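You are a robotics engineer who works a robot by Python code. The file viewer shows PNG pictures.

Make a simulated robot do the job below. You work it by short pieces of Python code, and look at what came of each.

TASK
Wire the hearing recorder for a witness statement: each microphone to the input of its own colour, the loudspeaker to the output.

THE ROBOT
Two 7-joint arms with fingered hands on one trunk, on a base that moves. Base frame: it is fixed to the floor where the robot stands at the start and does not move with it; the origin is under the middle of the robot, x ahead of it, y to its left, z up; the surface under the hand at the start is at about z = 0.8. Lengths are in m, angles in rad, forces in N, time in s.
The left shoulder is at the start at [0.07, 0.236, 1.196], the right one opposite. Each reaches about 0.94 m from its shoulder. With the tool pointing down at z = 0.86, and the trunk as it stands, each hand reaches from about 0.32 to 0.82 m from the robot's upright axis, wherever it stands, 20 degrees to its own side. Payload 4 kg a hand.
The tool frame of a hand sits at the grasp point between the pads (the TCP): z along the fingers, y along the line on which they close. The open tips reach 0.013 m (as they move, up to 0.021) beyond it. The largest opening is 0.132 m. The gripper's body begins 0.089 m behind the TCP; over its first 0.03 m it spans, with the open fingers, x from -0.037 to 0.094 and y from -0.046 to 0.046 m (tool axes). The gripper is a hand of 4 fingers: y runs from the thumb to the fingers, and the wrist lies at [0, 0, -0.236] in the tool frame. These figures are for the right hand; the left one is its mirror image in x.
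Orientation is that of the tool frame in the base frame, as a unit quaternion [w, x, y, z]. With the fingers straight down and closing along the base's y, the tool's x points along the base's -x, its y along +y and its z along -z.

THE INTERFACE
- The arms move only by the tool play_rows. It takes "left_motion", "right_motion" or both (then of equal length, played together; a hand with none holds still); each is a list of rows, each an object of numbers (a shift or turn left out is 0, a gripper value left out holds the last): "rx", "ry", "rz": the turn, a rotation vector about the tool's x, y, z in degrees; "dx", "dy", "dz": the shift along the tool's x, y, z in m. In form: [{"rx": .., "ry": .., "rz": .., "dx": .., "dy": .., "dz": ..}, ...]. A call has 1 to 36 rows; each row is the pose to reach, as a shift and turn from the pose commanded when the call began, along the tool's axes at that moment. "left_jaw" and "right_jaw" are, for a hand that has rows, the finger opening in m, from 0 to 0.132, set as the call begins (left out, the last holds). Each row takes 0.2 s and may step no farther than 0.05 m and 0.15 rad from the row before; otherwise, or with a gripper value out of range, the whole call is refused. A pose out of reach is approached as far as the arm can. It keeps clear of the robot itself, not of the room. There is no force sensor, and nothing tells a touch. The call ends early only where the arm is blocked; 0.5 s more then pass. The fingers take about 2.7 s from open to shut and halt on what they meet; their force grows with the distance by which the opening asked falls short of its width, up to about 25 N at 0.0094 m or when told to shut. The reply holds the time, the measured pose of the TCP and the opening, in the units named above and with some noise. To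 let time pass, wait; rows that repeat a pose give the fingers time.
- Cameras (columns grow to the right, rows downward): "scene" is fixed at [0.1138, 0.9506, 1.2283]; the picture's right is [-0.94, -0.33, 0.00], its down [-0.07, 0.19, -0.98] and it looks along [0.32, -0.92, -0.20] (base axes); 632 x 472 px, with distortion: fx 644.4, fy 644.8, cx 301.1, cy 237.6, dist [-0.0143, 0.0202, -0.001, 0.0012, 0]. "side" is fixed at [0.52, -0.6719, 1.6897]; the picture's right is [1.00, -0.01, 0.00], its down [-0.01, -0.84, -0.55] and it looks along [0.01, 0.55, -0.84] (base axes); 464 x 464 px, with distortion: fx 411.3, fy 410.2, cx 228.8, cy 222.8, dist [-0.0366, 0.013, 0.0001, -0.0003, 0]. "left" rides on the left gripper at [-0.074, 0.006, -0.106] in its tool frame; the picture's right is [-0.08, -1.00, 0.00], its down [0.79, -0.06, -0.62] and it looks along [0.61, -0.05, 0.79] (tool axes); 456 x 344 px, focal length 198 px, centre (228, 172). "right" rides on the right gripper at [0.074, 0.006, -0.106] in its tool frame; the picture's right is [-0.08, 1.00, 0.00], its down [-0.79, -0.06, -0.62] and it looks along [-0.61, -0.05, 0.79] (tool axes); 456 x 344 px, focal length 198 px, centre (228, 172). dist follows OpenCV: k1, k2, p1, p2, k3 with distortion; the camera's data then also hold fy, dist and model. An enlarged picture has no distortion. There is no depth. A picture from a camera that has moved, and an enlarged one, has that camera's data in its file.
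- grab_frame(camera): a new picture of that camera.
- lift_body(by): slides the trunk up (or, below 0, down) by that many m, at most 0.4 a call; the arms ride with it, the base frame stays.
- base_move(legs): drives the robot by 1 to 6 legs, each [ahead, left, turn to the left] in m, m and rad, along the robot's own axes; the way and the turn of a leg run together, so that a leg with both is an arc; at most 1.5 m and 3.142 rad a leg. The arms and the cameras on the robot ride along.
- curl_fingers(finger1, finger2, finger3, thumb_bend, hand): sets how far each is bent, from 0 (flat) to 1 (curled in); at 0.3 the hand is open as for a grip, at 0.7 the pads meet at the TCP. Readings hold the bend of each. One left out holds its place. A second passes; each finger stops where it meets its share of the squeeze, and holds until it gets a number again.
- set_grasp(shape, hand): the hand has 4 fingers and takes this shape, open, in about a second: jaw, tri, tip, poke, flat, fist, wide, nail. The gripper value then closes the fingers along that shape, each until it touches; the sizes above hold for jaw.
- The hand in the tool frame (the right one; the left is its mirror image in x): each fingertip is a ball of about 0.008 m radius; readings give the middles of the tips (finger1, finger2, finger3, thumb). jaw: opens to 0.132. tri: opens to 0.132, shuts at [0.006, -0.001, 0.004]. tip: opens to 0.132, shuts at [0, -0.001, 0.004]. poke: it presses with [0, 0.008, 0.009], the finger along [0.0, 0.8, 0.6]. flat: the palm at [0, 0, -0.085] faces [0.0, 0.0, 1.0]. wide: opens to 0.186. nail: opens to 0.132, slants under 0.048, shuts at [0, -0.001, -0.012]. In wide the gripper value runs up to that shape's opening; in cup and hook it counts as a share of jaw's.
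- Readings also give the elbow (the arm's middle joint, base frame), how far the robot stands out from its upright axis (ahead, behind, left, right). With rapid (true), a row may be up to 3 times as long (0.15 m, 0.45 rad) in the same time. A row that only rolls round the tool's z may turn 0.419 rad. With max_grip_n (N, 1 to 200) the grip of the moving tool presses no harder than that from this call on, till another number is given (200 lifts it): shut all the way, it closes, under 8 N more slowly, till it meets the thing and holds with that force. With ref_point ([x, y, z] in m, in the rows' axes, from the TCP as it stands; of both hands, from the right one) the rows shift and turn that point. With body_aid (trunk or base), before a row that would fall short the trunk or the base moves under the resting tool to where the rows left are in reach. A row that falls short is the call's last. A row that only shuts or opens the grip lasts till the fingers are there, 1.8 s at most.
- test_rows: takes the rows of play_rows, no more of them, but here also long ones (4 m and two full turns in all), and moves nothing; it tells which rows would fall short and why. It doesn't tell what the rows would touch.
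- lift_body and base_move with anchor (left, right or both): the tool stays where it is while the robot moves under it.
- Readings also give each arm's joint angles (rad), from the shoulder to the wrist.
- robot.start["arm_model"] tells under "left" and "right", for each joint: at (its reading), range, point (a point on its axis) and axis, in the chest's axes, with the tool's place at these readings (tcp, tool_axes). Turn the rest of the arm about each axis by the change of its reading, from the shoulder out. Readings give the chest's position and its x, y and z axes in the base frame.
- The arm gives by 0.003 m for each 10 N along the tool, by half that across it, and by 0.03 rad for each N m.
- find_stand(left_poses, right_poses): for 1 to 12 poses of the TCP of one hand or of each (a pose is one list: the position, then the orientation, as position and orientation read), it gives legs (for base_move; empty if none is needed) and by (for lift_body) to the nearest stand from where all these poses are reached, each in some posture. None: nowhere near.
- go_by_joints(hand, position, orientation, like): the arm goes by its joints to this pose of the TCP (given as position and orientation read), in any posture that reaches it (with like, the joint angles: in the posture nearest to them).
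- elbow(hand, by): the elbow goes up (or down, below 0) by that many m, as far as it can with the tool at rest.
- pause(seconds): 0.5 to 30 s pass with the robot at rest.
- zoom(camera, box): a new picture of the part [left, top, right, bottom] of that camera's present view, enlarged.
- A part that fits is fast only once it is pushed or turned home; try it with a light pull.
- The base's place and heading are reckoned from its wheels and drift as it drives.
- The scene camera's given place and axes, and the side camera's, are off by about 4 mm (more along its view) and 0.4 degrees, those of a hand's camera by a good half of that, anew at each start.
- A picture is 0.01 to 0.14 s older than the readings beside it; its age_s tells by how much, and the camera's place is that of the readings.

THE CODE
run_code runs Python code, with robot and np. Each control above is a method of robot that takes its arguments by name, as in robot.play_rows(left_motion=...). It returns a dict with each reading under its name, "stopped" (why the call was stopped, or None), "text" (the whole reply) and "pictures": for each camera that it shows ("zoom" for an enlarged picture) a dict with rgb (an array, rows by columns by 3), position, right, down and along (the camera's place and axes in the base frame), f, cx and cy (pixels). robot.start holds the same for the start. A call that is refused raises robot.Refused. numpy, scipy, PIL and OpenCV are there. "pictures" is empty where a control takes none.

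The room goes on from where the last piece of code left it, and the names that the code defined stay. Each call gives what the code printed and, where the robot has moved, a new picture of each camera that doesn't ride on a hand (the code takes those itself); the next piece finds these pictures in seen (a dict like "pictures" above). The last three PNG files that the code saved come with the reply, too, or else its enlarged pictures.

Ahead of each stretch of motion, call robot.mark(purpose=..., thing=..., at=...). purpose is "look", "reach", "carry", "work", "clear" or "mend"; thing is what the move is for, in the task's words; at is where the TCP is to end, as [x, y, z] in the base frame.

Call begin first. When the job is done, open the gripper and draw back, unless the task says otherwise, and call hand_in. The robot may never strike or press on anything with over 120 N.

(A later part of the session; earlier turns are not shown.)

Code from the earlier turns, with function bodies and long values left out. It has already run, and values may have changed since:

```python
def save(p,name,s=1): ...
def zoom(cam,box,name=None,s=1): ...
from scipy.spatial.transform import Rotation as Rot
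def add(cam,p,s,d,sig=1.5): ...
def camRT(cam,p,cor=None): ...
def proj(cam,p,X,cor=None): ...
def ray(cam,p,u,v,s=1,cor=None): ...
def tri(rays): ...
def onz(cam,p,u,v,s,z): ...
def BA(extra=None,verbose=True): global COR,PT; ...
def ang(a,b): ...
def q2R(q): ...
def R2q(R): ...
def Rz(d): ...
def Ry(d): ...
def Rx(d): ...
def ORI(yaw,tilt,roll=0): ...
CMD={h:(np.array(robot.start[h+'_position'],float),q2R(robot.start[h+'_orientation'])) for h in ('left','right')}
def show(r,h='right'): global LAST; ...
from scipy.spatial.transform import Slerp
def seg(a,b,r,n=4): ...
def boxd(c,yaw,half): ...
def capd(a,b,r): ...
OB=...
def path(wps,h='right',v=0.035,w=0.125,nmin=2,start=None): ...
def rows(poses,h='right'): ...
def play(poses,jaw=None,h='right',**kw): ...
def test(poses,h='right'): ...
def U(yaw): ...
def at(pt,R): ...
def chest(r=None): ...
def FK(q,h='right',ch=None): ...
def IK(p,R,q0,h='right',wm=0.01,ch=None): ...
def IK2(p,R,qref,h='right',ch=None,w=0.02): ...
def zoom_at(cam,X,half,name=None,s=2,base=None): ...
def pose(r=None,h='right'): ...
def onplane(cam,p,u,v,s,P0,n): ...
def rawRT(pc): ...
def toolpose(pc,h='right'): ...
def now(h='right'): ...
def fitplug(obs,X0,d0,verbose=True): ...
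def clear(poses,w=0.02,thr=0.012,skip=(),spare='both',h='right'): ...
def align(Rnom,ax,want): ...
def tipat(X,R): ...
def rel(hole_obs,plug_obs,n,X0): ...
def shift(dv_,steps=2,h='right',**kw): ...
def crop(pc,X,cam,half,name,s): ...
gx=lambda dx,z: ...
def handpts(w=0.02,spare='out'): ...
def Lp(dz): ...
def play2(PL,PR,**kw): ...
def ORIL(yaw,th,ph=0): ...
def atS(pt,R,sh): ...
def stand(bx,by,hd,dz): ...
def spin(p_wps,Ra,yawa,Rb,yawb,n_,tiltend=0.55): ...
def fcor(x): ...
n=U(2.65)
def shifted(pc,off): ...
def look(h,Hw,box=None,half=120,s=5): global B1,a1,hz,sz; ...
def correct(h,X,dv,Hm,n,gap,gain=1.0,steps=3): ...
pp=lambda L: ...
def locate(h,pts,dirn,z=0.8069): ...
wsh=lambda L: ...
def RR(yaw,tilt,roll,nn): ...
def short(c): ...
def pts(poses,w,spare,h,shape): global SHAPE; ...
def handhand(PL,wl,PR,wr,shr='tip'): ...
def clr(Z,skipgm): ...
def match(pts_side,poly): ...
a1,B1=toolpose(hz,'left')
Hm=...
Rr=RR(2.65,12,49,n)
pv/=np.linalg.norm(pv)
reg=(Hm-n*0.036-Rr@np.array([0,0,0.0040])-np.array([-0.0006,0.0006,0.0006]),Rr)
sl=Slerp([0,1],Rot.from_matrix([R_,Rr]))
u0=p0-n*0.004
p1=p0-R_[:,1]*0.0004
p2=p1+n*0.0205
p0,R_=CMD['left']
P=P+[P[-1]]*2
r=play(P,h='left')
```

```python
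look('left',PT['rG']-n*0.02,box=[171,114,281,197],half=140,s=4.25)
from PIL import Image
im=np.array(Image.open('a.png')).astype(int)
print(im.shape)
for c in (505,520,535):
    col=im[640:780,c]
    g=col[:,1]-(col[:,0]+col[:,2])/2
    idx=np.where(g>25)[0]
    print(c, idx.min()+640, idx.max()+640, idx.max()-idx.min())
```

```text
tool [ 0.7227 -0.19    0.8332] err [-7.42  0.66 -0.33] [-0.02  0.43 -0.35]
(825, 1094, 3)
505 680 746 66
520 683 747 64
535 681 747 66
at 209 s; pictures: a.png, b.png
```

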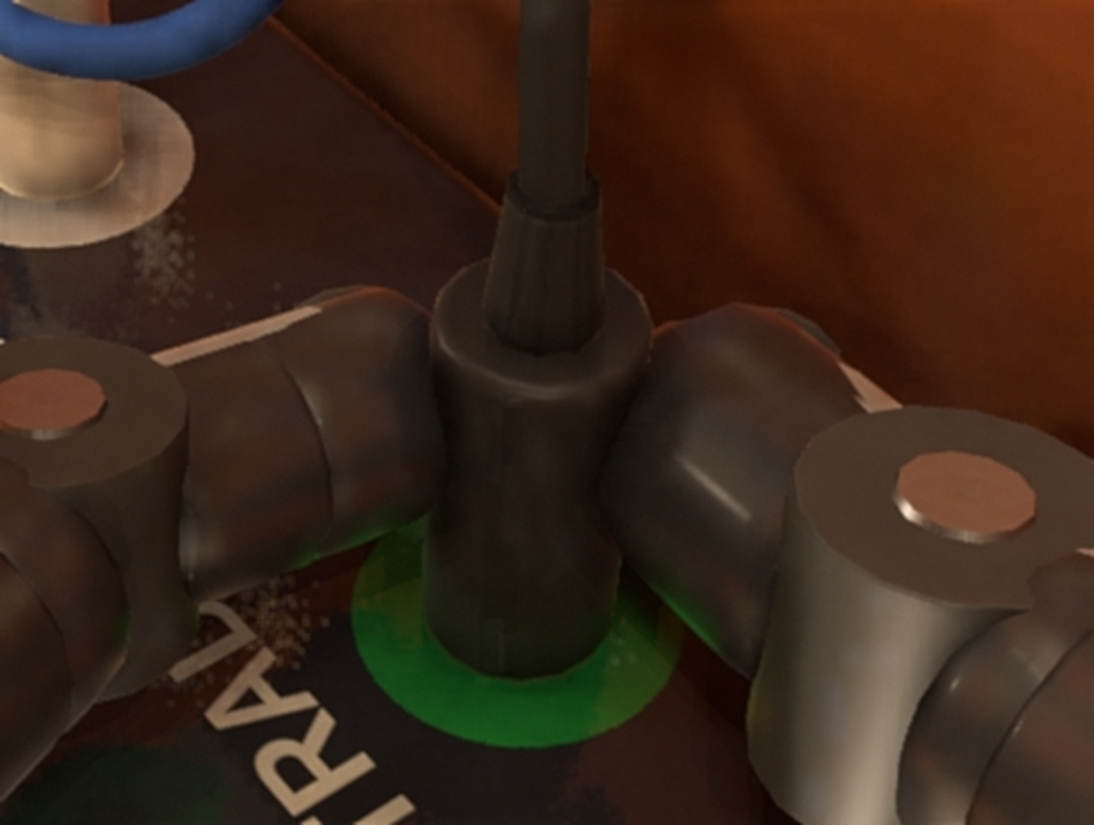

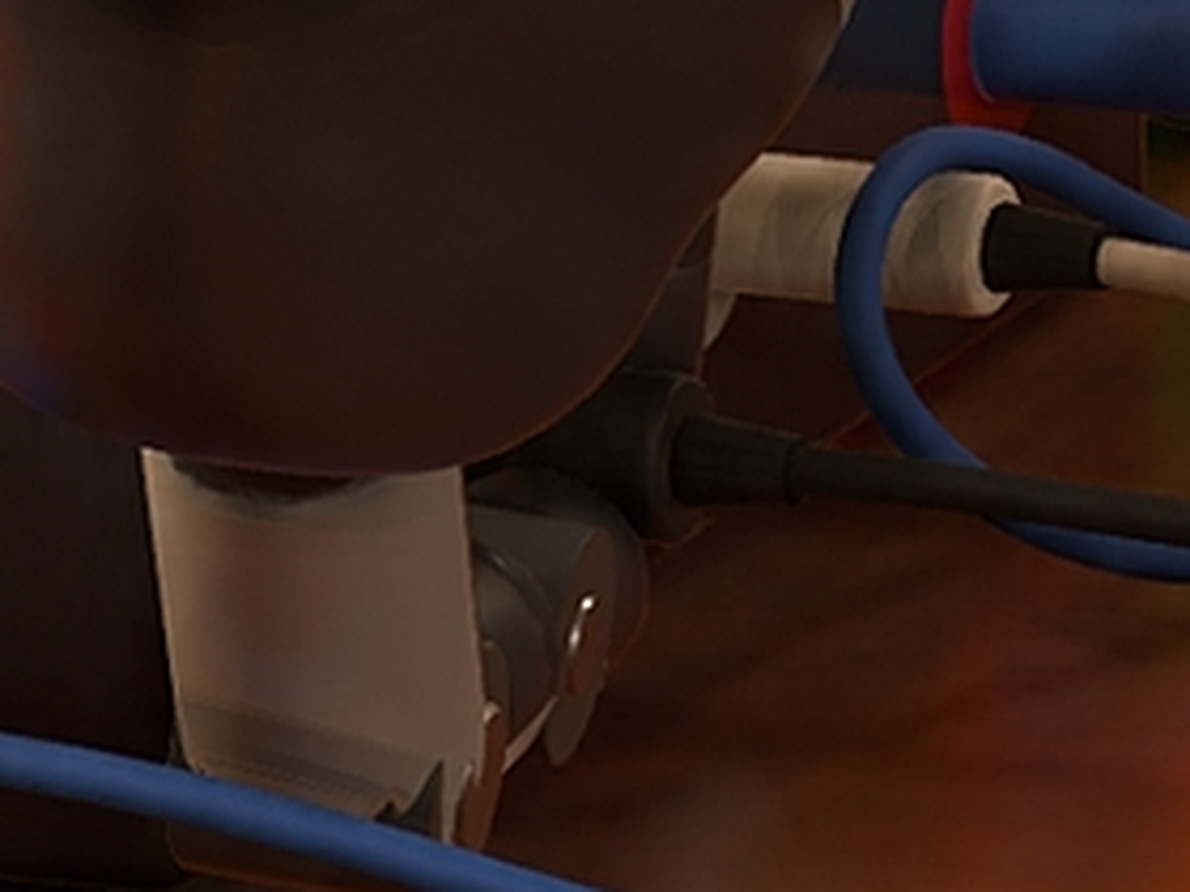

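```python
def meas():
    im=np.array(Image.open('a.png')).astype(int)
    for c in (505,520,535):
        col=im[620:800,c]
        g=col[:,1]-(col[:,0]+col[:,2])/2
        idx=np.where(g>25)[0]
        print(c, idx.min()+620, idx.max()+620, idx.max()-idx.min())
p0,R_=CMD['left']
P=path([(p0+n*0.0015,R_)],h='left',v=0.003)
P=P+[P[-1]]*2
r=play(P,h='left')
look('left',PT['rG']-n*0.02,box=[171,114,281,197],half=140,s=4.25)
meas()
```

```text
t 209.9 stopped None pos [ 0.7212 -0.1893  0.8327] err mm [-10.46   1.25  -0.83] rot err deg [ 0.04  0.54 -0.4 ] w 0.0121
 bend [0.26, 0.68, 0.23, 0.67] tips [[-0.0231, 0.0784, 0.0037], [-0.0003, 0.0117, 0.0041], [0.0227, 0.0815, 0.0025], [0.0001, -0.0116, 0.0028]] 
 q [1.497, 0.81, -2.026, 1.337, -0.302, 0.565, 0.949] elbow [0.3912, 0.1025, 1.1788] chest [0.0627, -0.3642, 1.2088]
tool [ 0.7229 -0.1898  0.833 ] err [-8.78  0.77 -0.55] [-0.03  0.5  -0.42]
505 679 746 67
520 681 747 66
535 679 746 67
at 210 s; pictures: scene, side, a.png, b.png
```

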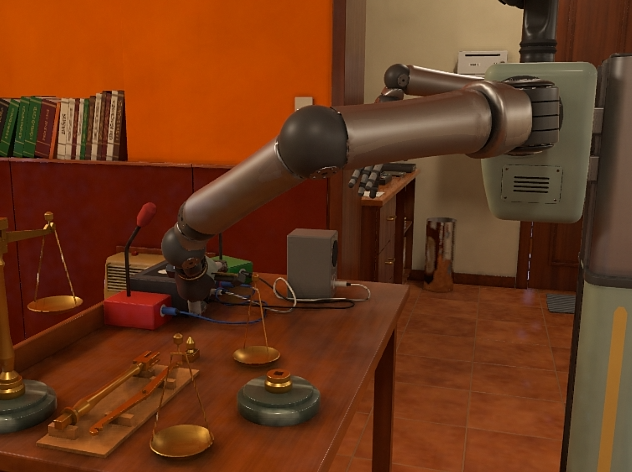

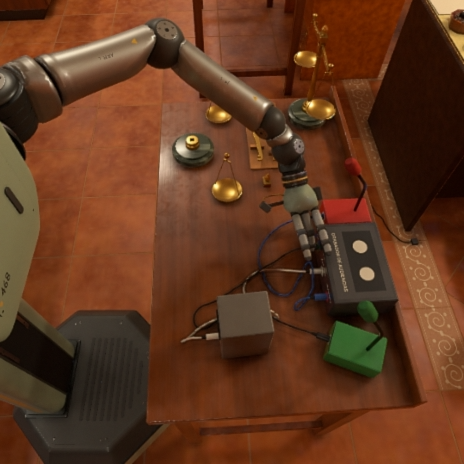

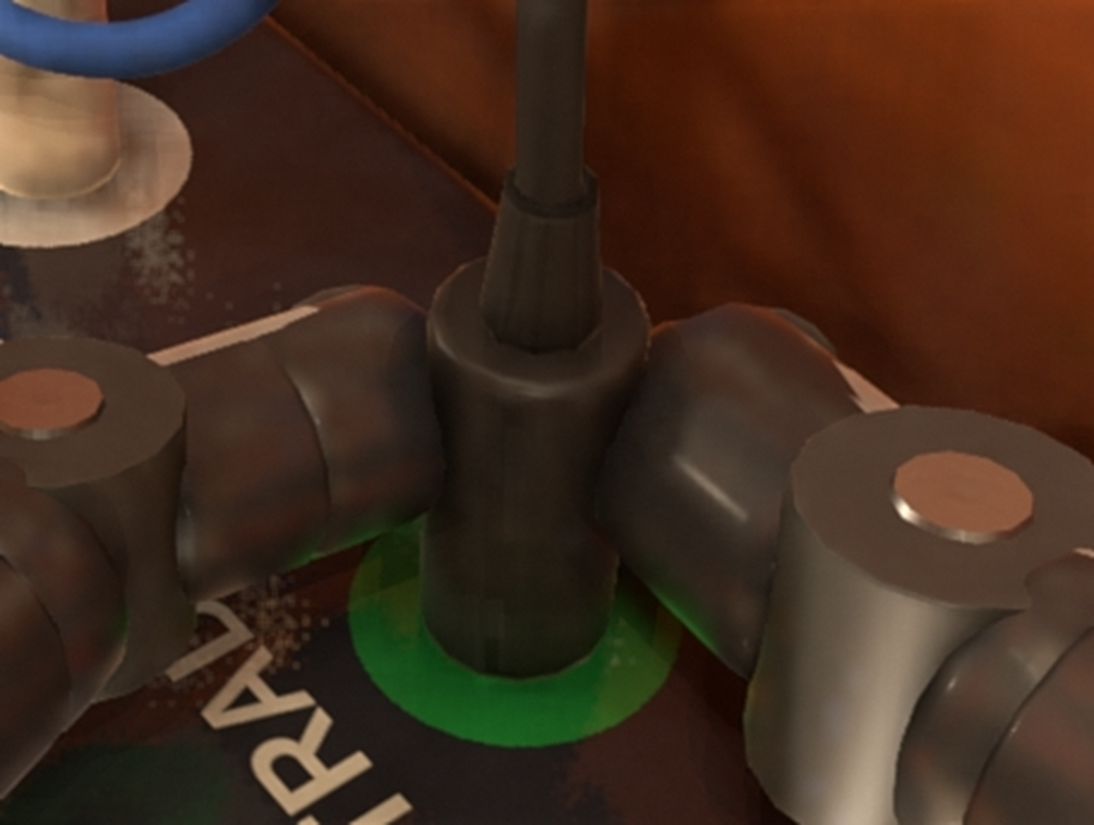

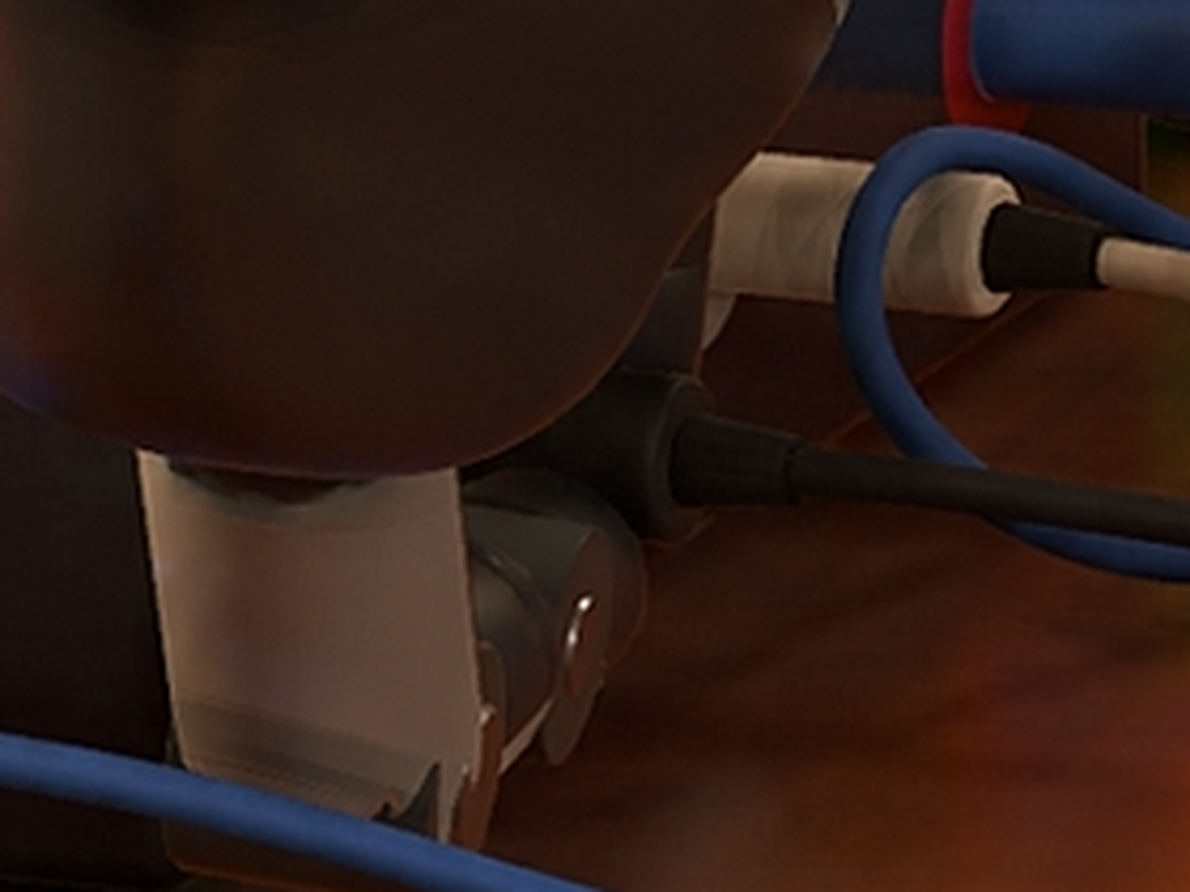

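```python
p0,R_=CMD['left']
pt=p0-n*0.011
robot.mark(purpose='work', thing='black lead plug in the green input (light pull test)', at=[float(x) for x in pt])
P=path([(pt,R_)],h='left',v=0.012)
P=P+[P[-1]]*1
r=play(P,h='left')
look('left',PT['rG']-n*0.02,box=[171,114,281,197],half=140,s=4.25)
meas()
```

```text
t 210.7 stopped None pos [ 0.7199 -0.1895  0.834 ] err mm [-0.77  1.56  0.47] rot err deg [0.11 0.05 0.21] w 0.0118
 bend [0.26, 0.68, 0.23, 0.67] tips [[-0.0231, 0.0784, 0.0037], [-0.0003, 0.0117, 0.0041], [0.0227, 0.0815, 0.0025], [0.0001, -0.0116, 0.0028]] 
 q [1.499, 0.833, -2.021, 1.375, -0.3, 0.532, 0.946] elbow [0.3849, 0.1102, 1.1783] chest [0.066, -0.363, 1.2093]
tool [ 0.7211 -0.191   0.8336] err [0.42 0.1  0.06] [ 0.11 -0.11  0.1 ]
505 682 747 65
520 684 749 65
535 683 748 65
at 211 s; pictures: scene, side, a.png, b.png
```

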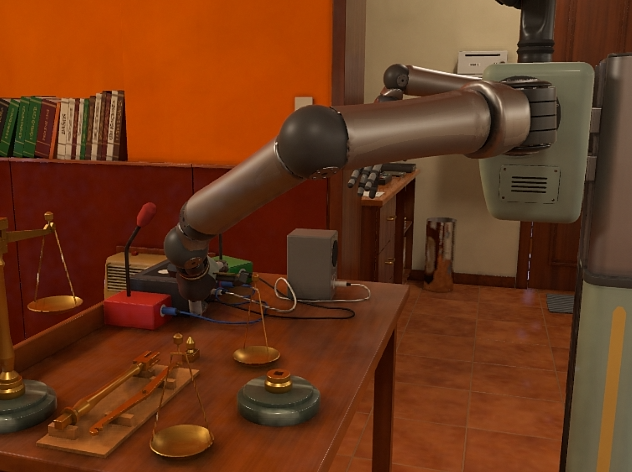

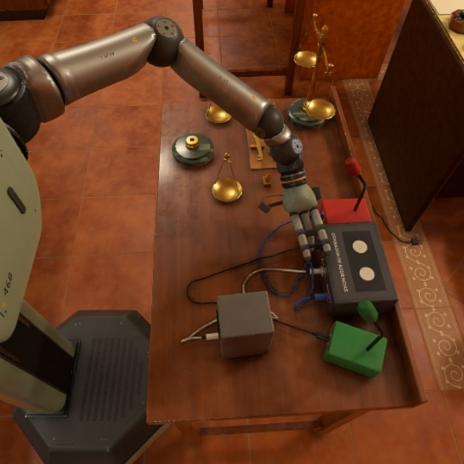

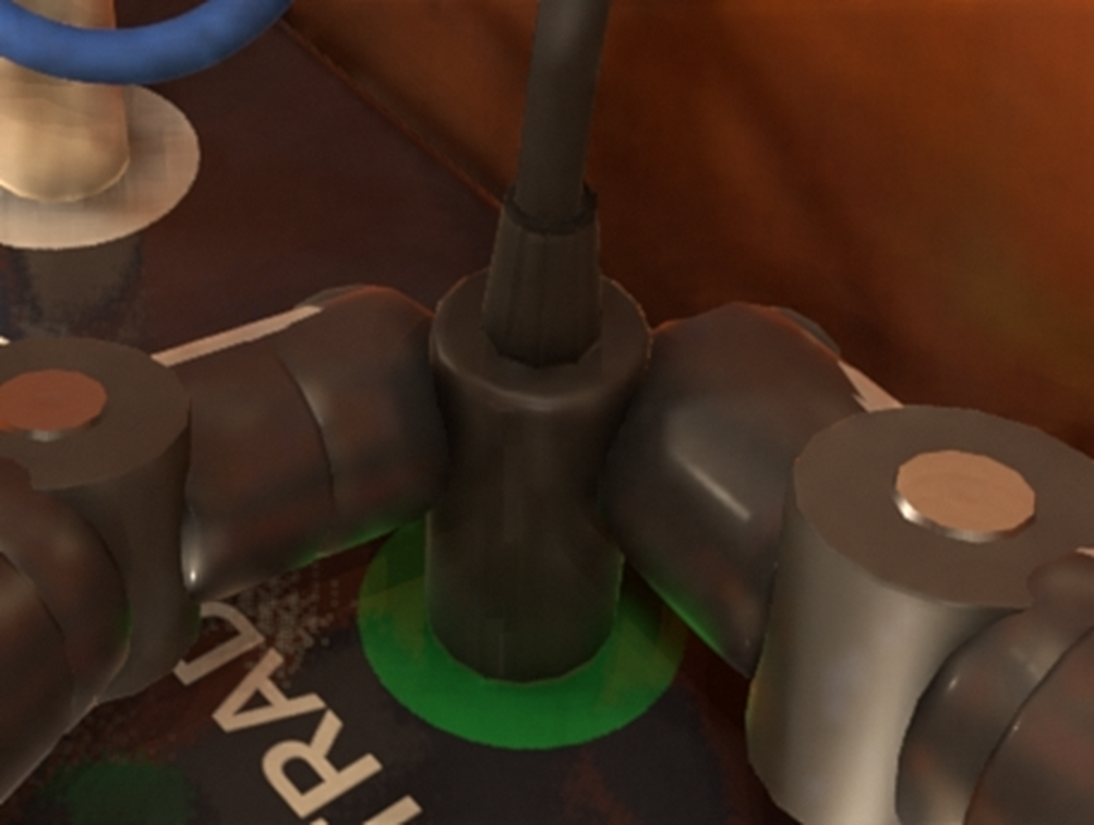

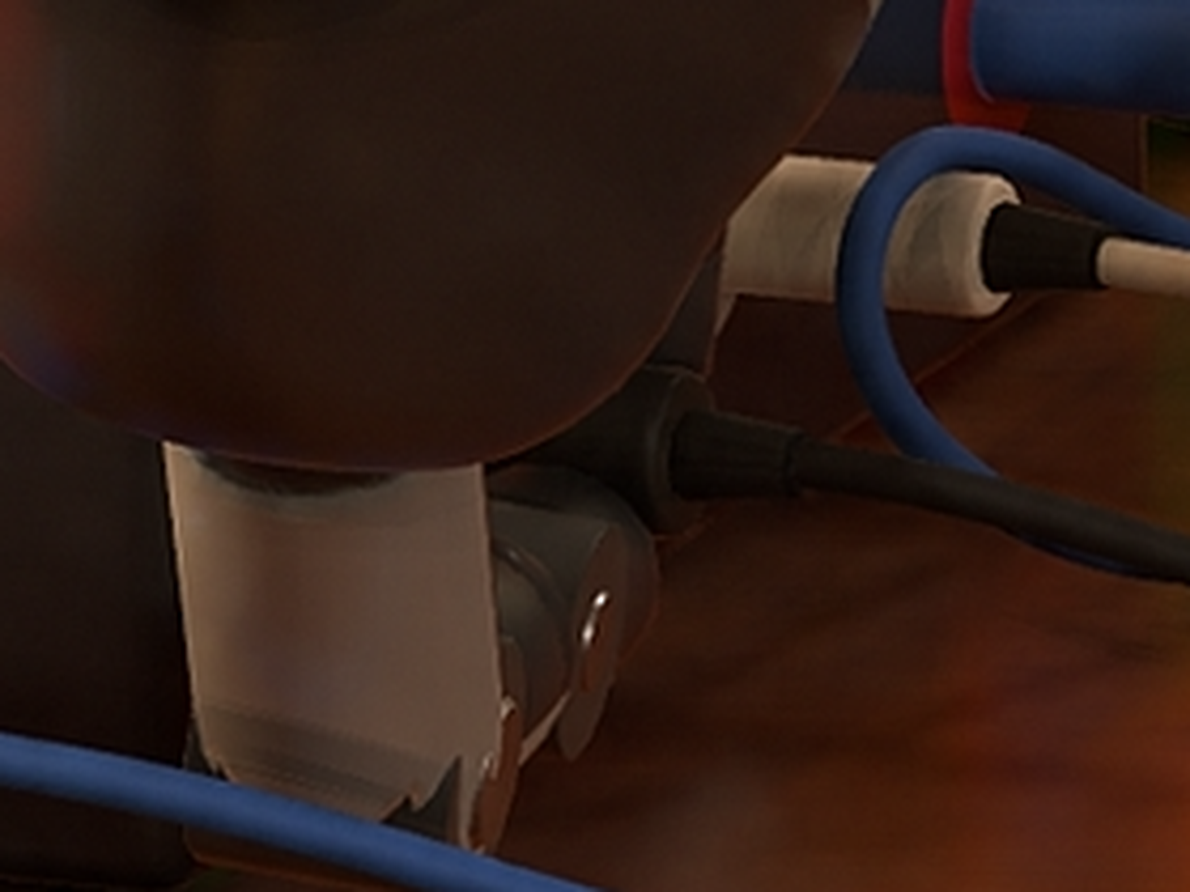

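```python
p0,R_=CMD['left']
pt=p0-n*0.0018
P=path([(pt,R_)],h='left',v=0.006)
P=P+[P[-1]]*1
r=play(P,h='left')
look('left',PT['rG']-n*0.02,box=[171,114,281,197],half=140,s=4.25)
meas()
```

```text
t 211.7 stopped None pos [ 0.721  -0.189   0.8347] err mm [2.13 2.15 1.17] rot err deg [ 0.25 -0.3   0.26] w 0.0117
 bend [0.26, 0.68, 0.23, 0.67] tips [[-0.0231, 0.0784, 0.0037], [-0.0003, 0.0117, 0.0041], [0.0227, 0.0815, 0.0025], [0.0001, -0.0116, 0.0028]] 
 q [1.501, 0.836, -2.019, 1.382, -0.3, 0.529, 0.946] elbow [0.3849, 0.1123, 1.1759] chest [0.0663, -0.3631, 1.2093]
tool [ 0.7209 -0.1907  0.8342] err [2.01 0.41 0.65] [ 0.11 -0.23  0.17]
505 680 742 62
520 682 744 62
535 682 744 62
at 212 s; pictures: scene, side, a.png, b.png
```

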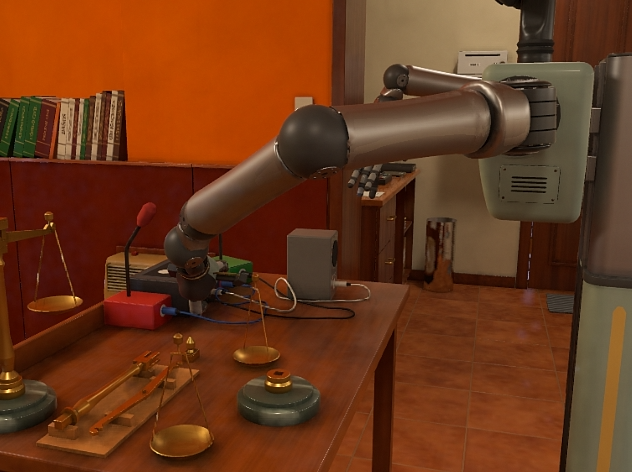

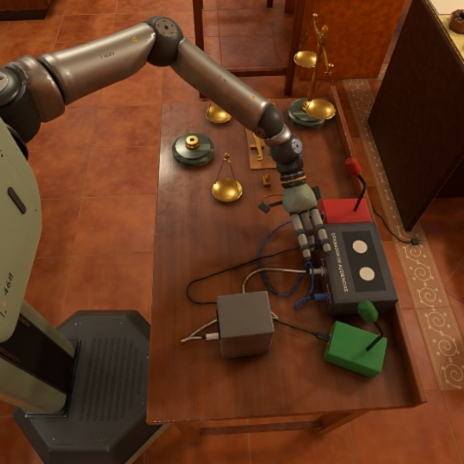

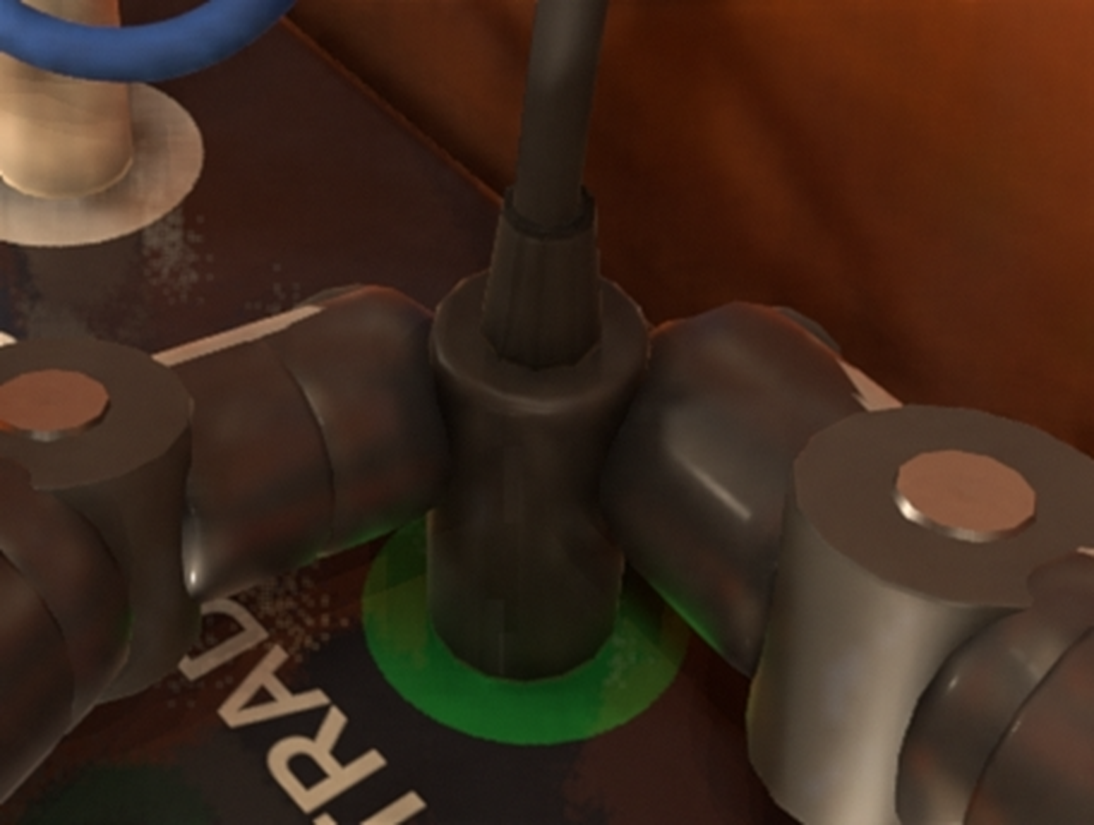

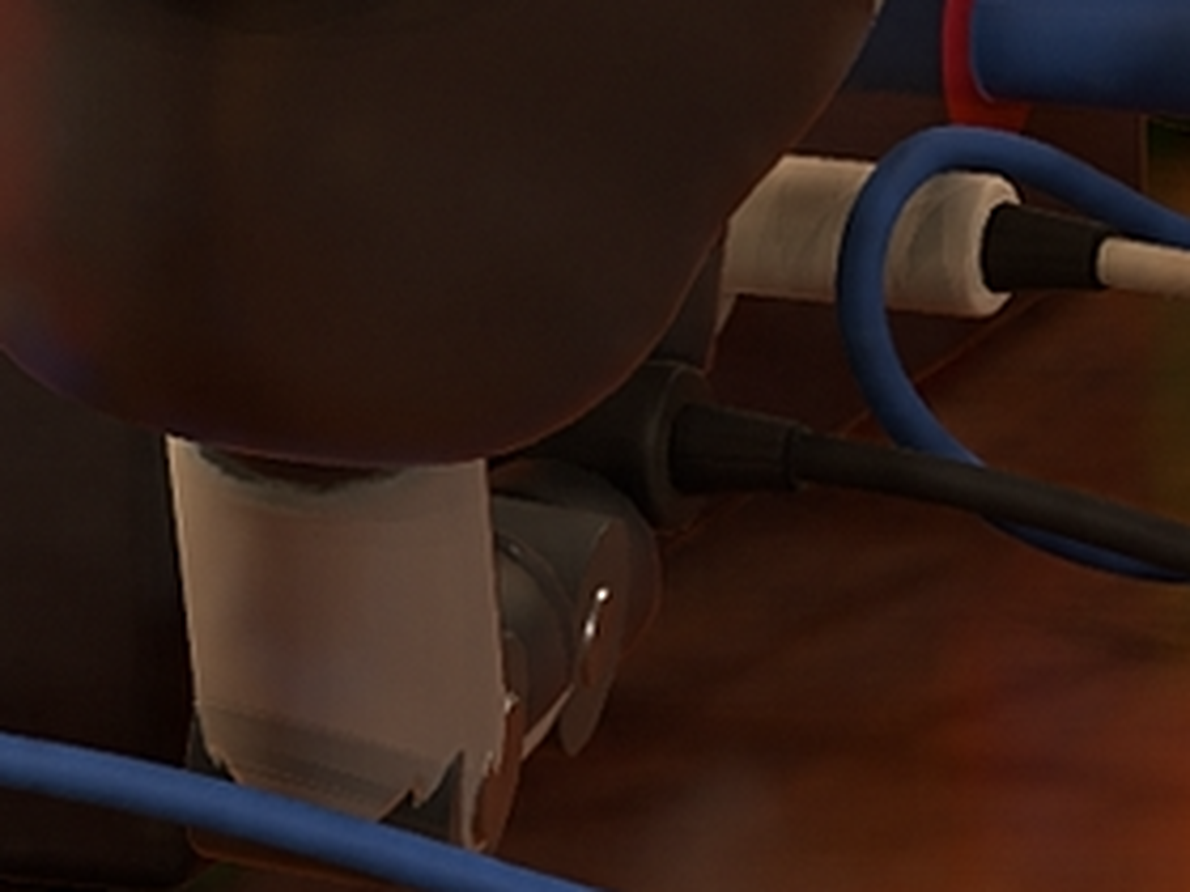

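```python
p0,R_=CMD['left']
pa=p0+n*0.0015
pv=R_[:,2]-n*(R_[:,2]@n); pv/=np.linalg.norm(pv)
print(pa,pv,R_, list(OB))
p1=pa-pv*0.026-n*0.003
W1=[(p1,R_)]
P1=path(W1,h='left',v=0.015,start=(pa,R_))
print('seg1',short(clear(wsh(P1),w=0.024,thr=0.015,h='left')))
for W2 in ([(np.array([0.69,-0.175,0.90]),ORIL(5,11,35)),(np.array([0.62,-0.16,0.99]),ORIL(8,8,15)),(np.array([0.53,-0.12,1.04]),ORIL(10,5,5))],
           [(p1+np.array([-0.02,0.008,0.045]),R_),(np.array([0.62,-0.16,0.99]),ORIL(8,8,25)),(np.array([0.53,-0.13,1.04]),ORIL(10,5,10))]):
    P=path(W1+W2,h='left',v=0.03,start=(pa,R_))
    print(len(P), short(clear(wsh(P),w=0.024,thr=0.02,h='left')))
    print('  open', short(clear(wsh([x for x in P if x[0][2]>0.9]),w=0.13,thr=0.03,h='left')))
    test([(pa,R_)]+P,'left')
print(Rot.from_matrix(ORIL(5,11,35).T@R_).magnitude(), ORIL(5,11,35))
```

```text
[ 0.7204 -0.1911  0.8335] [ 0.0349 -0.7539 -0.6561] [[ 0.9698  0.0303  0.2418]
 [ 0.202  -0.6554 -0.7278]
 [ 0.1364  0.7547 -0.6417]] ['table', 'rec', 'rm', 'gm', 'spk', 'rhead', 'ghead', 'rstalk', 'gstalk', 'pan', 'hook', 'finial', 'board', 'wplug', 'disc', 'lip', 'bplug', 'bplug2', 'kplug', 'wcord', 'bcord']
seg1 {'f2-rec': 12.4, 'th-table': 9.5, 'th-rec': 11.5, 'th-bplug2': 8.9, 'f3-rec': 14.5}
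12 {'f2-rec': 12.7, 'th-table': 14.0, 'th-rec': 11.8, 'th-bplug2': 7.4, 'f3-rec': 19.1}
  open {}
every row is in reach
left fingertips at the last pose, as now bent (base frame): [[0.52, -0.2, 1.042], [0.531, -0.131, 1.038], [0.565, -0.195, 1.047], [0.527, -0.108, 1.038]]
12 {'f2-rec': 12.7, 'th-table': 13.7, 'th-rec': 11.8, 'th-bplug2': 7.8, 'f3-rec': 18.7}
  open {}
every row is in reach
left fingertips at the last pose, as now bent (base frame): [[0.52, -0.21, 1.049], [0.531, -0.142, 1.039], [0.565, -0.204, 1.054], [0.527, -0.118, 1.037]]
0.24641749100840393 [[ 0.9684  0.0714  0.2392]
 [ 0.1946 -0.816  -0.5443]
 [ 0.1563  0.5736 -0.8041]]
at 212 s; pictures: scene, side
```

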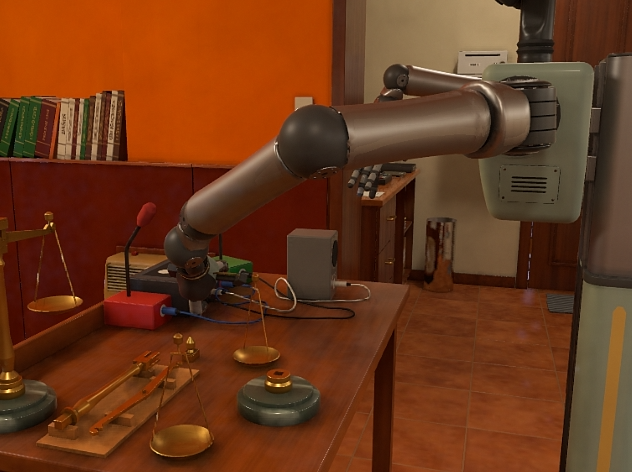

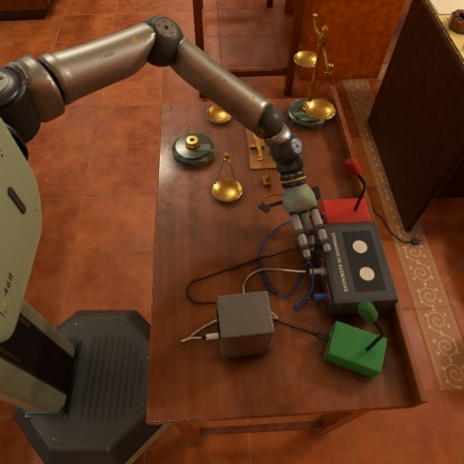

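```python
pend=np.array([0.53,-0.13,1.04])
robot.mark(purpose='clear', thing='black lead plug in the green input', at=[float(x) for x in pend])
p2=p1+np.array([-0.02,0.008,0.045])
Pa=path([(p1,R_),(p2,R_)],h='left',v=0.014,start=(pa,R_))
print(short(clear(wsh(Pa),w=0.024,thr=0.012,h='left')))
r=play([(pa,R_)]*3+Pa,jaw=0.024,h='left')
Pb=path([(np.array([0.62,-0.16,0.99]),ORIL(8,8,25)),(pend,ORIL(10,5,10))],h='left',v=0.03)
print(short(clear(wsh(Pb),w=0.13,thr=0.02,h='left')), short(clear(wsh(Pb[:2]),w=0.06,thr=0.02,h='left')))
if r['stopped'] is None:
    r=play(Pb,jaw=0.13,h='left')
zoom('scene',[90,220,400,370],'b.png',1.5)
zoom_at('side',np.array([0.66,-0.28,0.82]),100,'c.png',2.2)
```

```text
{'f2-rec': 12.0, 'th-table': 8.9, 'th-rec': 11.1, 'th-bplug2': 8.1}
t 214.2 stopped None pos [ 0.6958 -0.1636  0.8978] err mm [-0.66  0.01  2.21] rot err deg [ 0.14 -0.2   0.2 ] w 0.0249
 bend [0.02, 0.63, 0.03, 0.63] tips [[-0.023, 0.1023, -0.0127], [0.0006, 0.0194, 0.0056], [0.0232, 0.1004, -0.011], [-0.0007, -0.0224, 0.0034]] 
 q [1.682, 0.977, -2.068, 1.555, -0.384, 0.543, 0.974] elbow [0.3491, 0.1418, 1.2141] chest [0.0654, -0.3646, 1.2051]
{} {}
t 216.5 stopped None pos [ 0.527  -0.129   1.0407] err mm [-3.   1.   0.7] rot err deg [ 0.14 -0.25 -0.15] w 0.1297
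 bend [0.02, 0.31, 0.01, 0.3] tips [[-0.023, 0.1023, -0.0127], [0.0005, 0.0733, 0.0046], [0.0229, 0.1032, -0.0125], [-0.0002, -0.075, 0.0044]] 
 q [2.339, 0.958, -2.044, 2.149, -1.285, 0.401, 1.37] elbow [0.3014, 0.1413, 1.3503] chest [0.0653, -0.3642, 1.2044]
at 216 s; pictures: scene, side, b.png, c.png
```

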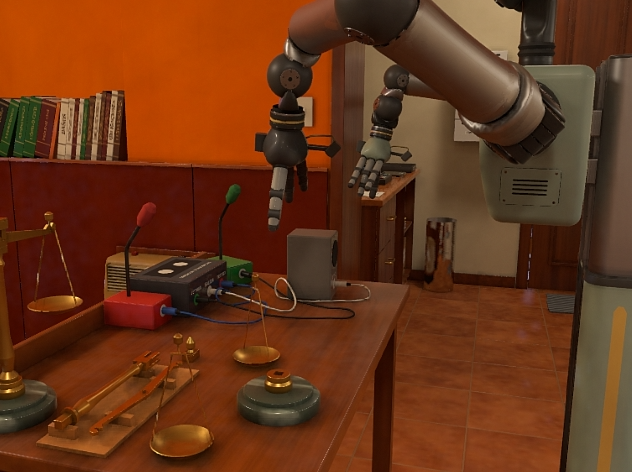

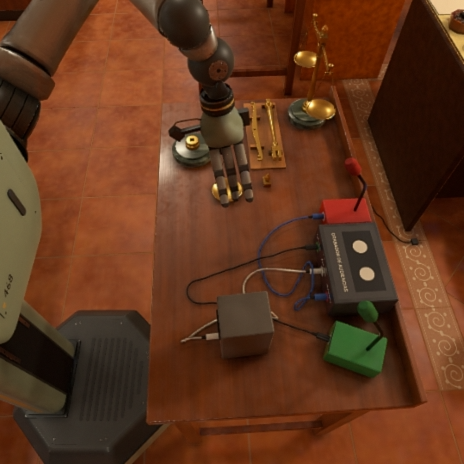

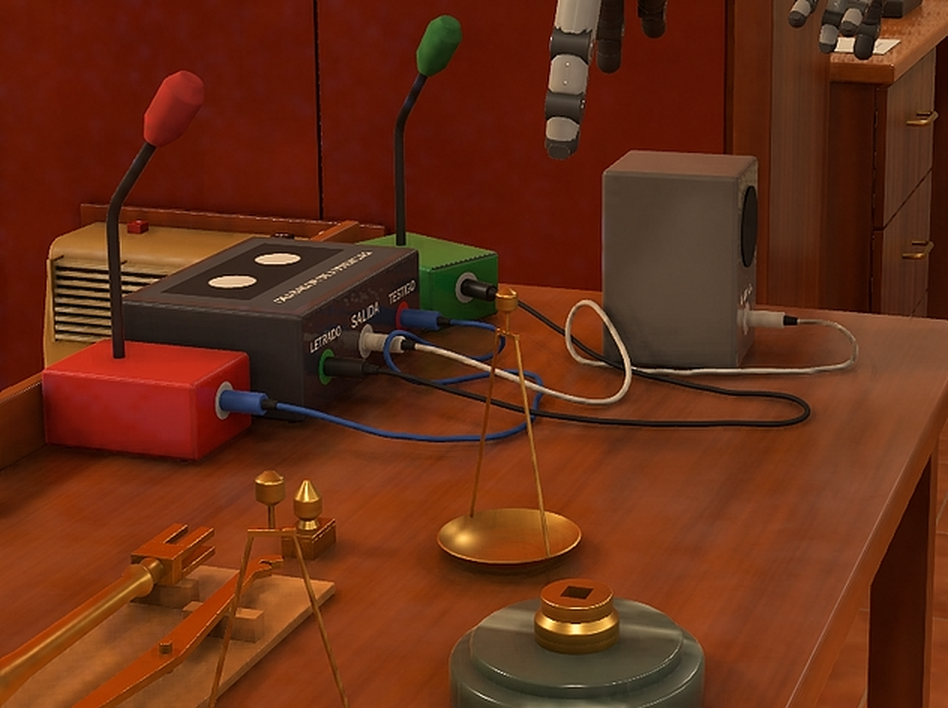

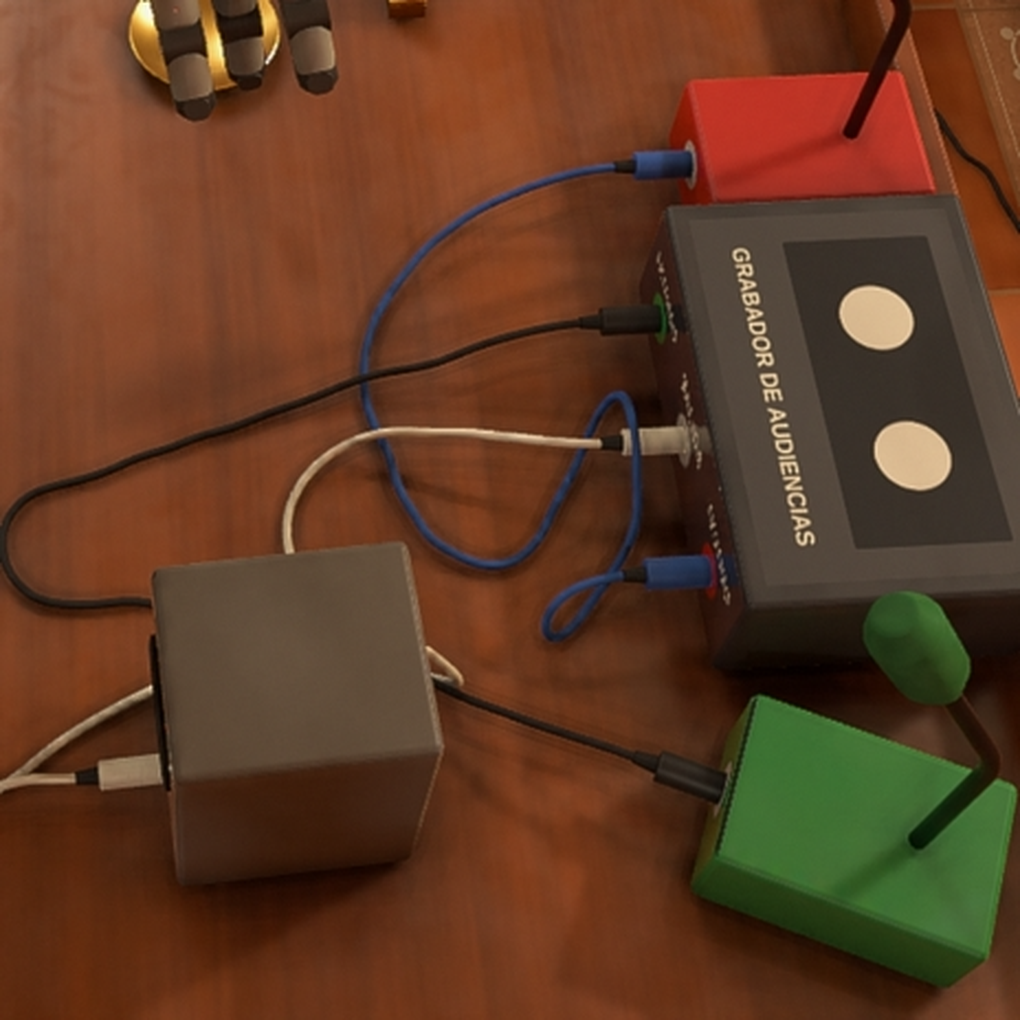

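```python
def proj(c,X):
    d=np.array(X)-np.array(c['position'])
    z=d@np.array(c['along'])
    return c['cx']+c['f']*(d@np.array(c['right']))/z, c['cy']+c['f']*(d@np.array(c['down']))/z
from PIL import ImageDraw
for cam,half,name in (('side',14,'a.png'),('scene',16,'b.png')):
    c=seen[cam]
    tiles=[]
    for k in ('mR','rG','rS','rR','mG','sp'):
        u,v=proj(c,PT[k])
        z=robot.zoom(camera=cam,box=[int(u-half*1.3),int(v-half),int(u+half*1.3),int(v+half)])['pictures']['zoom']['rgb']
        im=Image.fromarray(np.array(z).astype(np.uint8)).resize((416,320),Image.LANCZOS)
        ImageDraw.Draw(im).text((5,5),k,fill=(255,255,0))
        tiles.append(np.array(im))
    Image.fromarray(np.vstack([np.hstack(tiles[:3]),np.hstack(tiles[3:])])).save(name)
# start vs now
s0=robot.start['pictures']['side']['rgb']; s1=robot.grab_frame(camera='side')['pictures']['side']['rgb']
Image.fromarray(np.hstack([np.array(s0),np.array(s1)]).astype(np.uint8)).resize((1392,696),Image.LANCZOS).save('c.png')
```

```text
at 216 s; pictures: a.png, b.png, c.png
```

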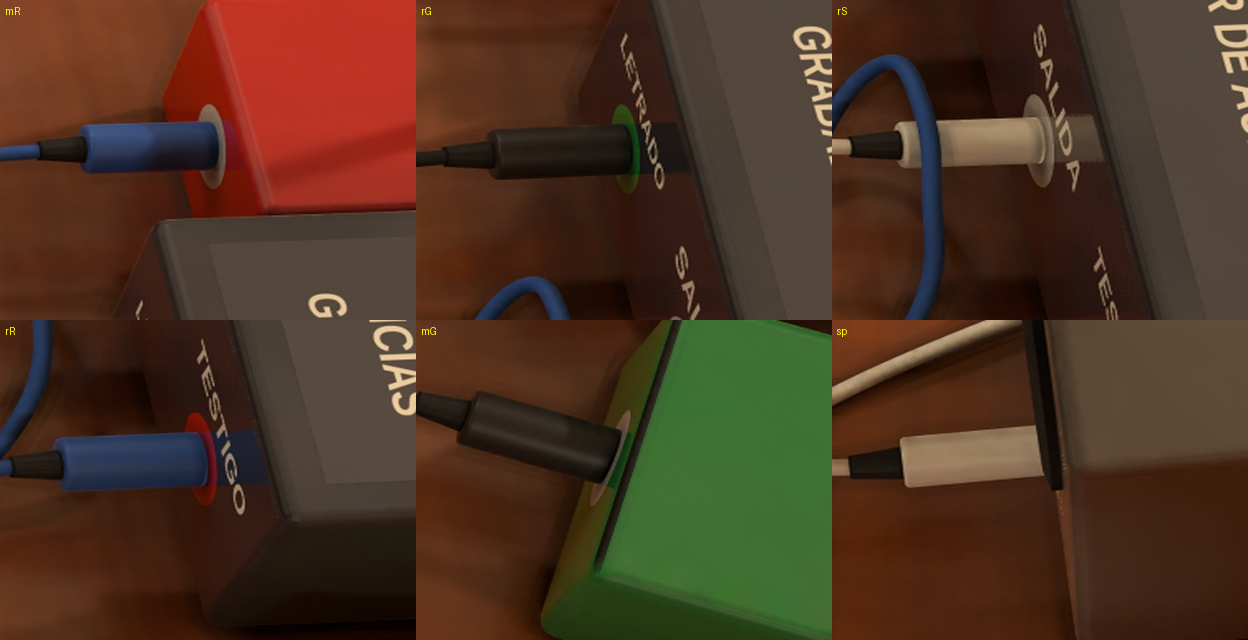

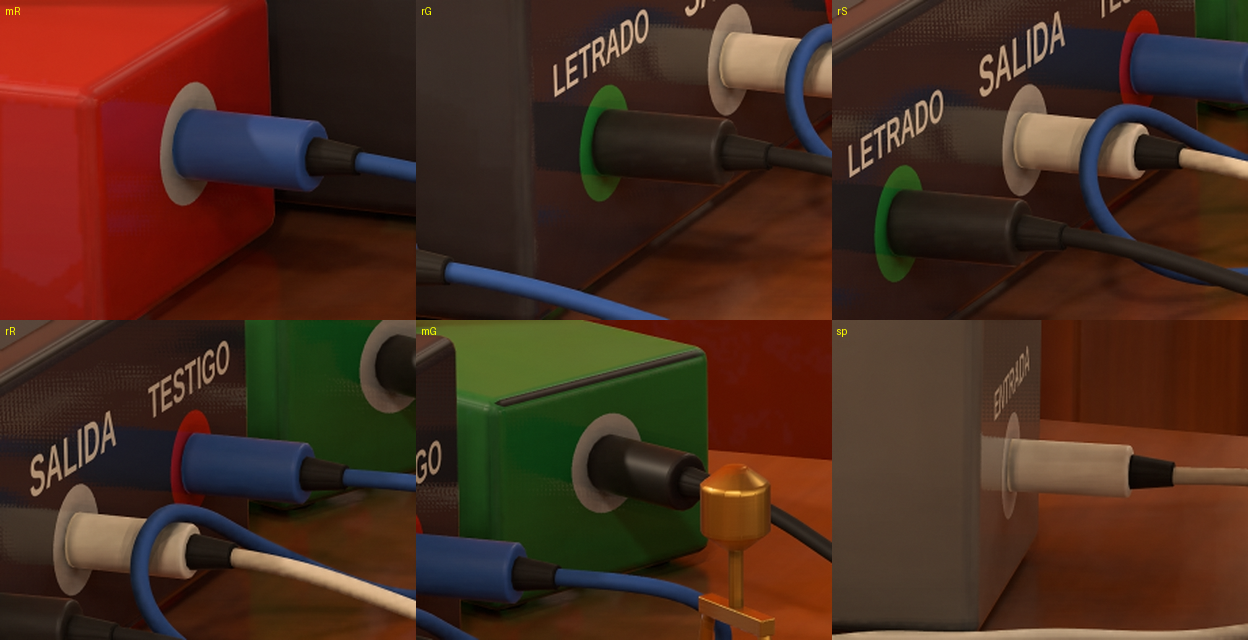

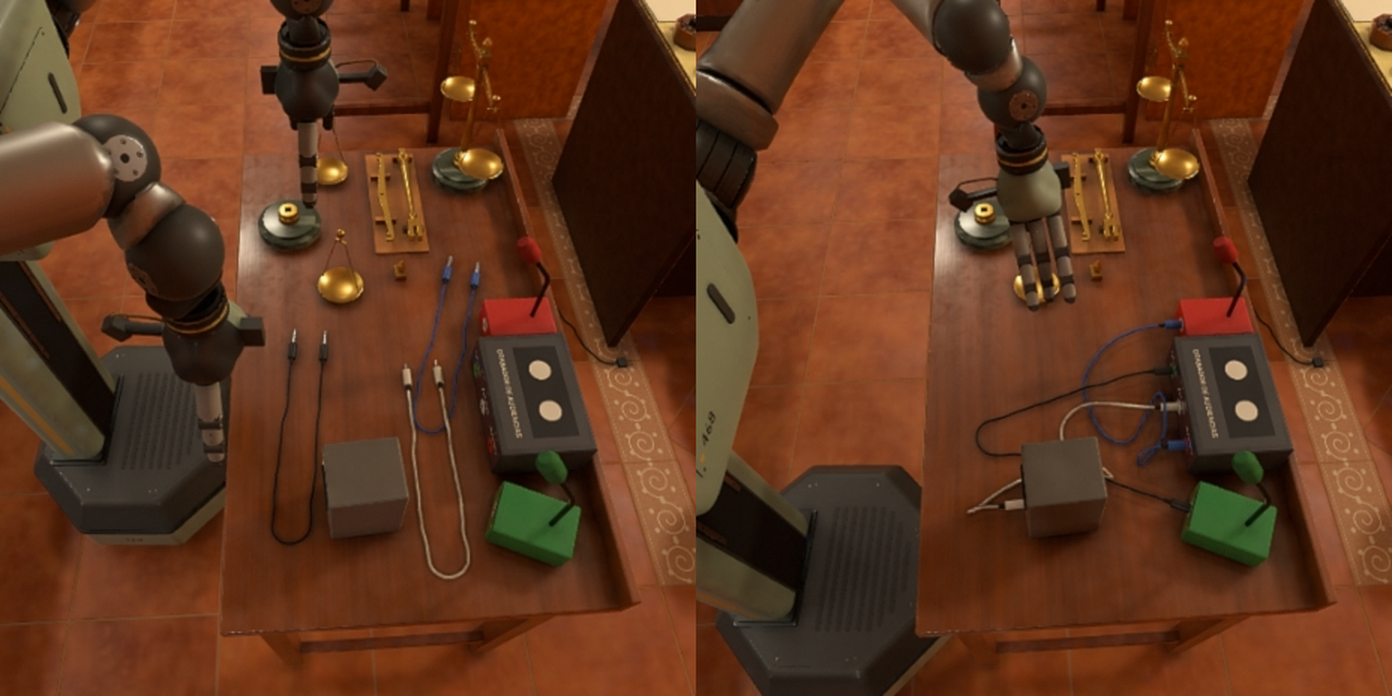

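Request:
hand_in()

```text
Handed in.
```

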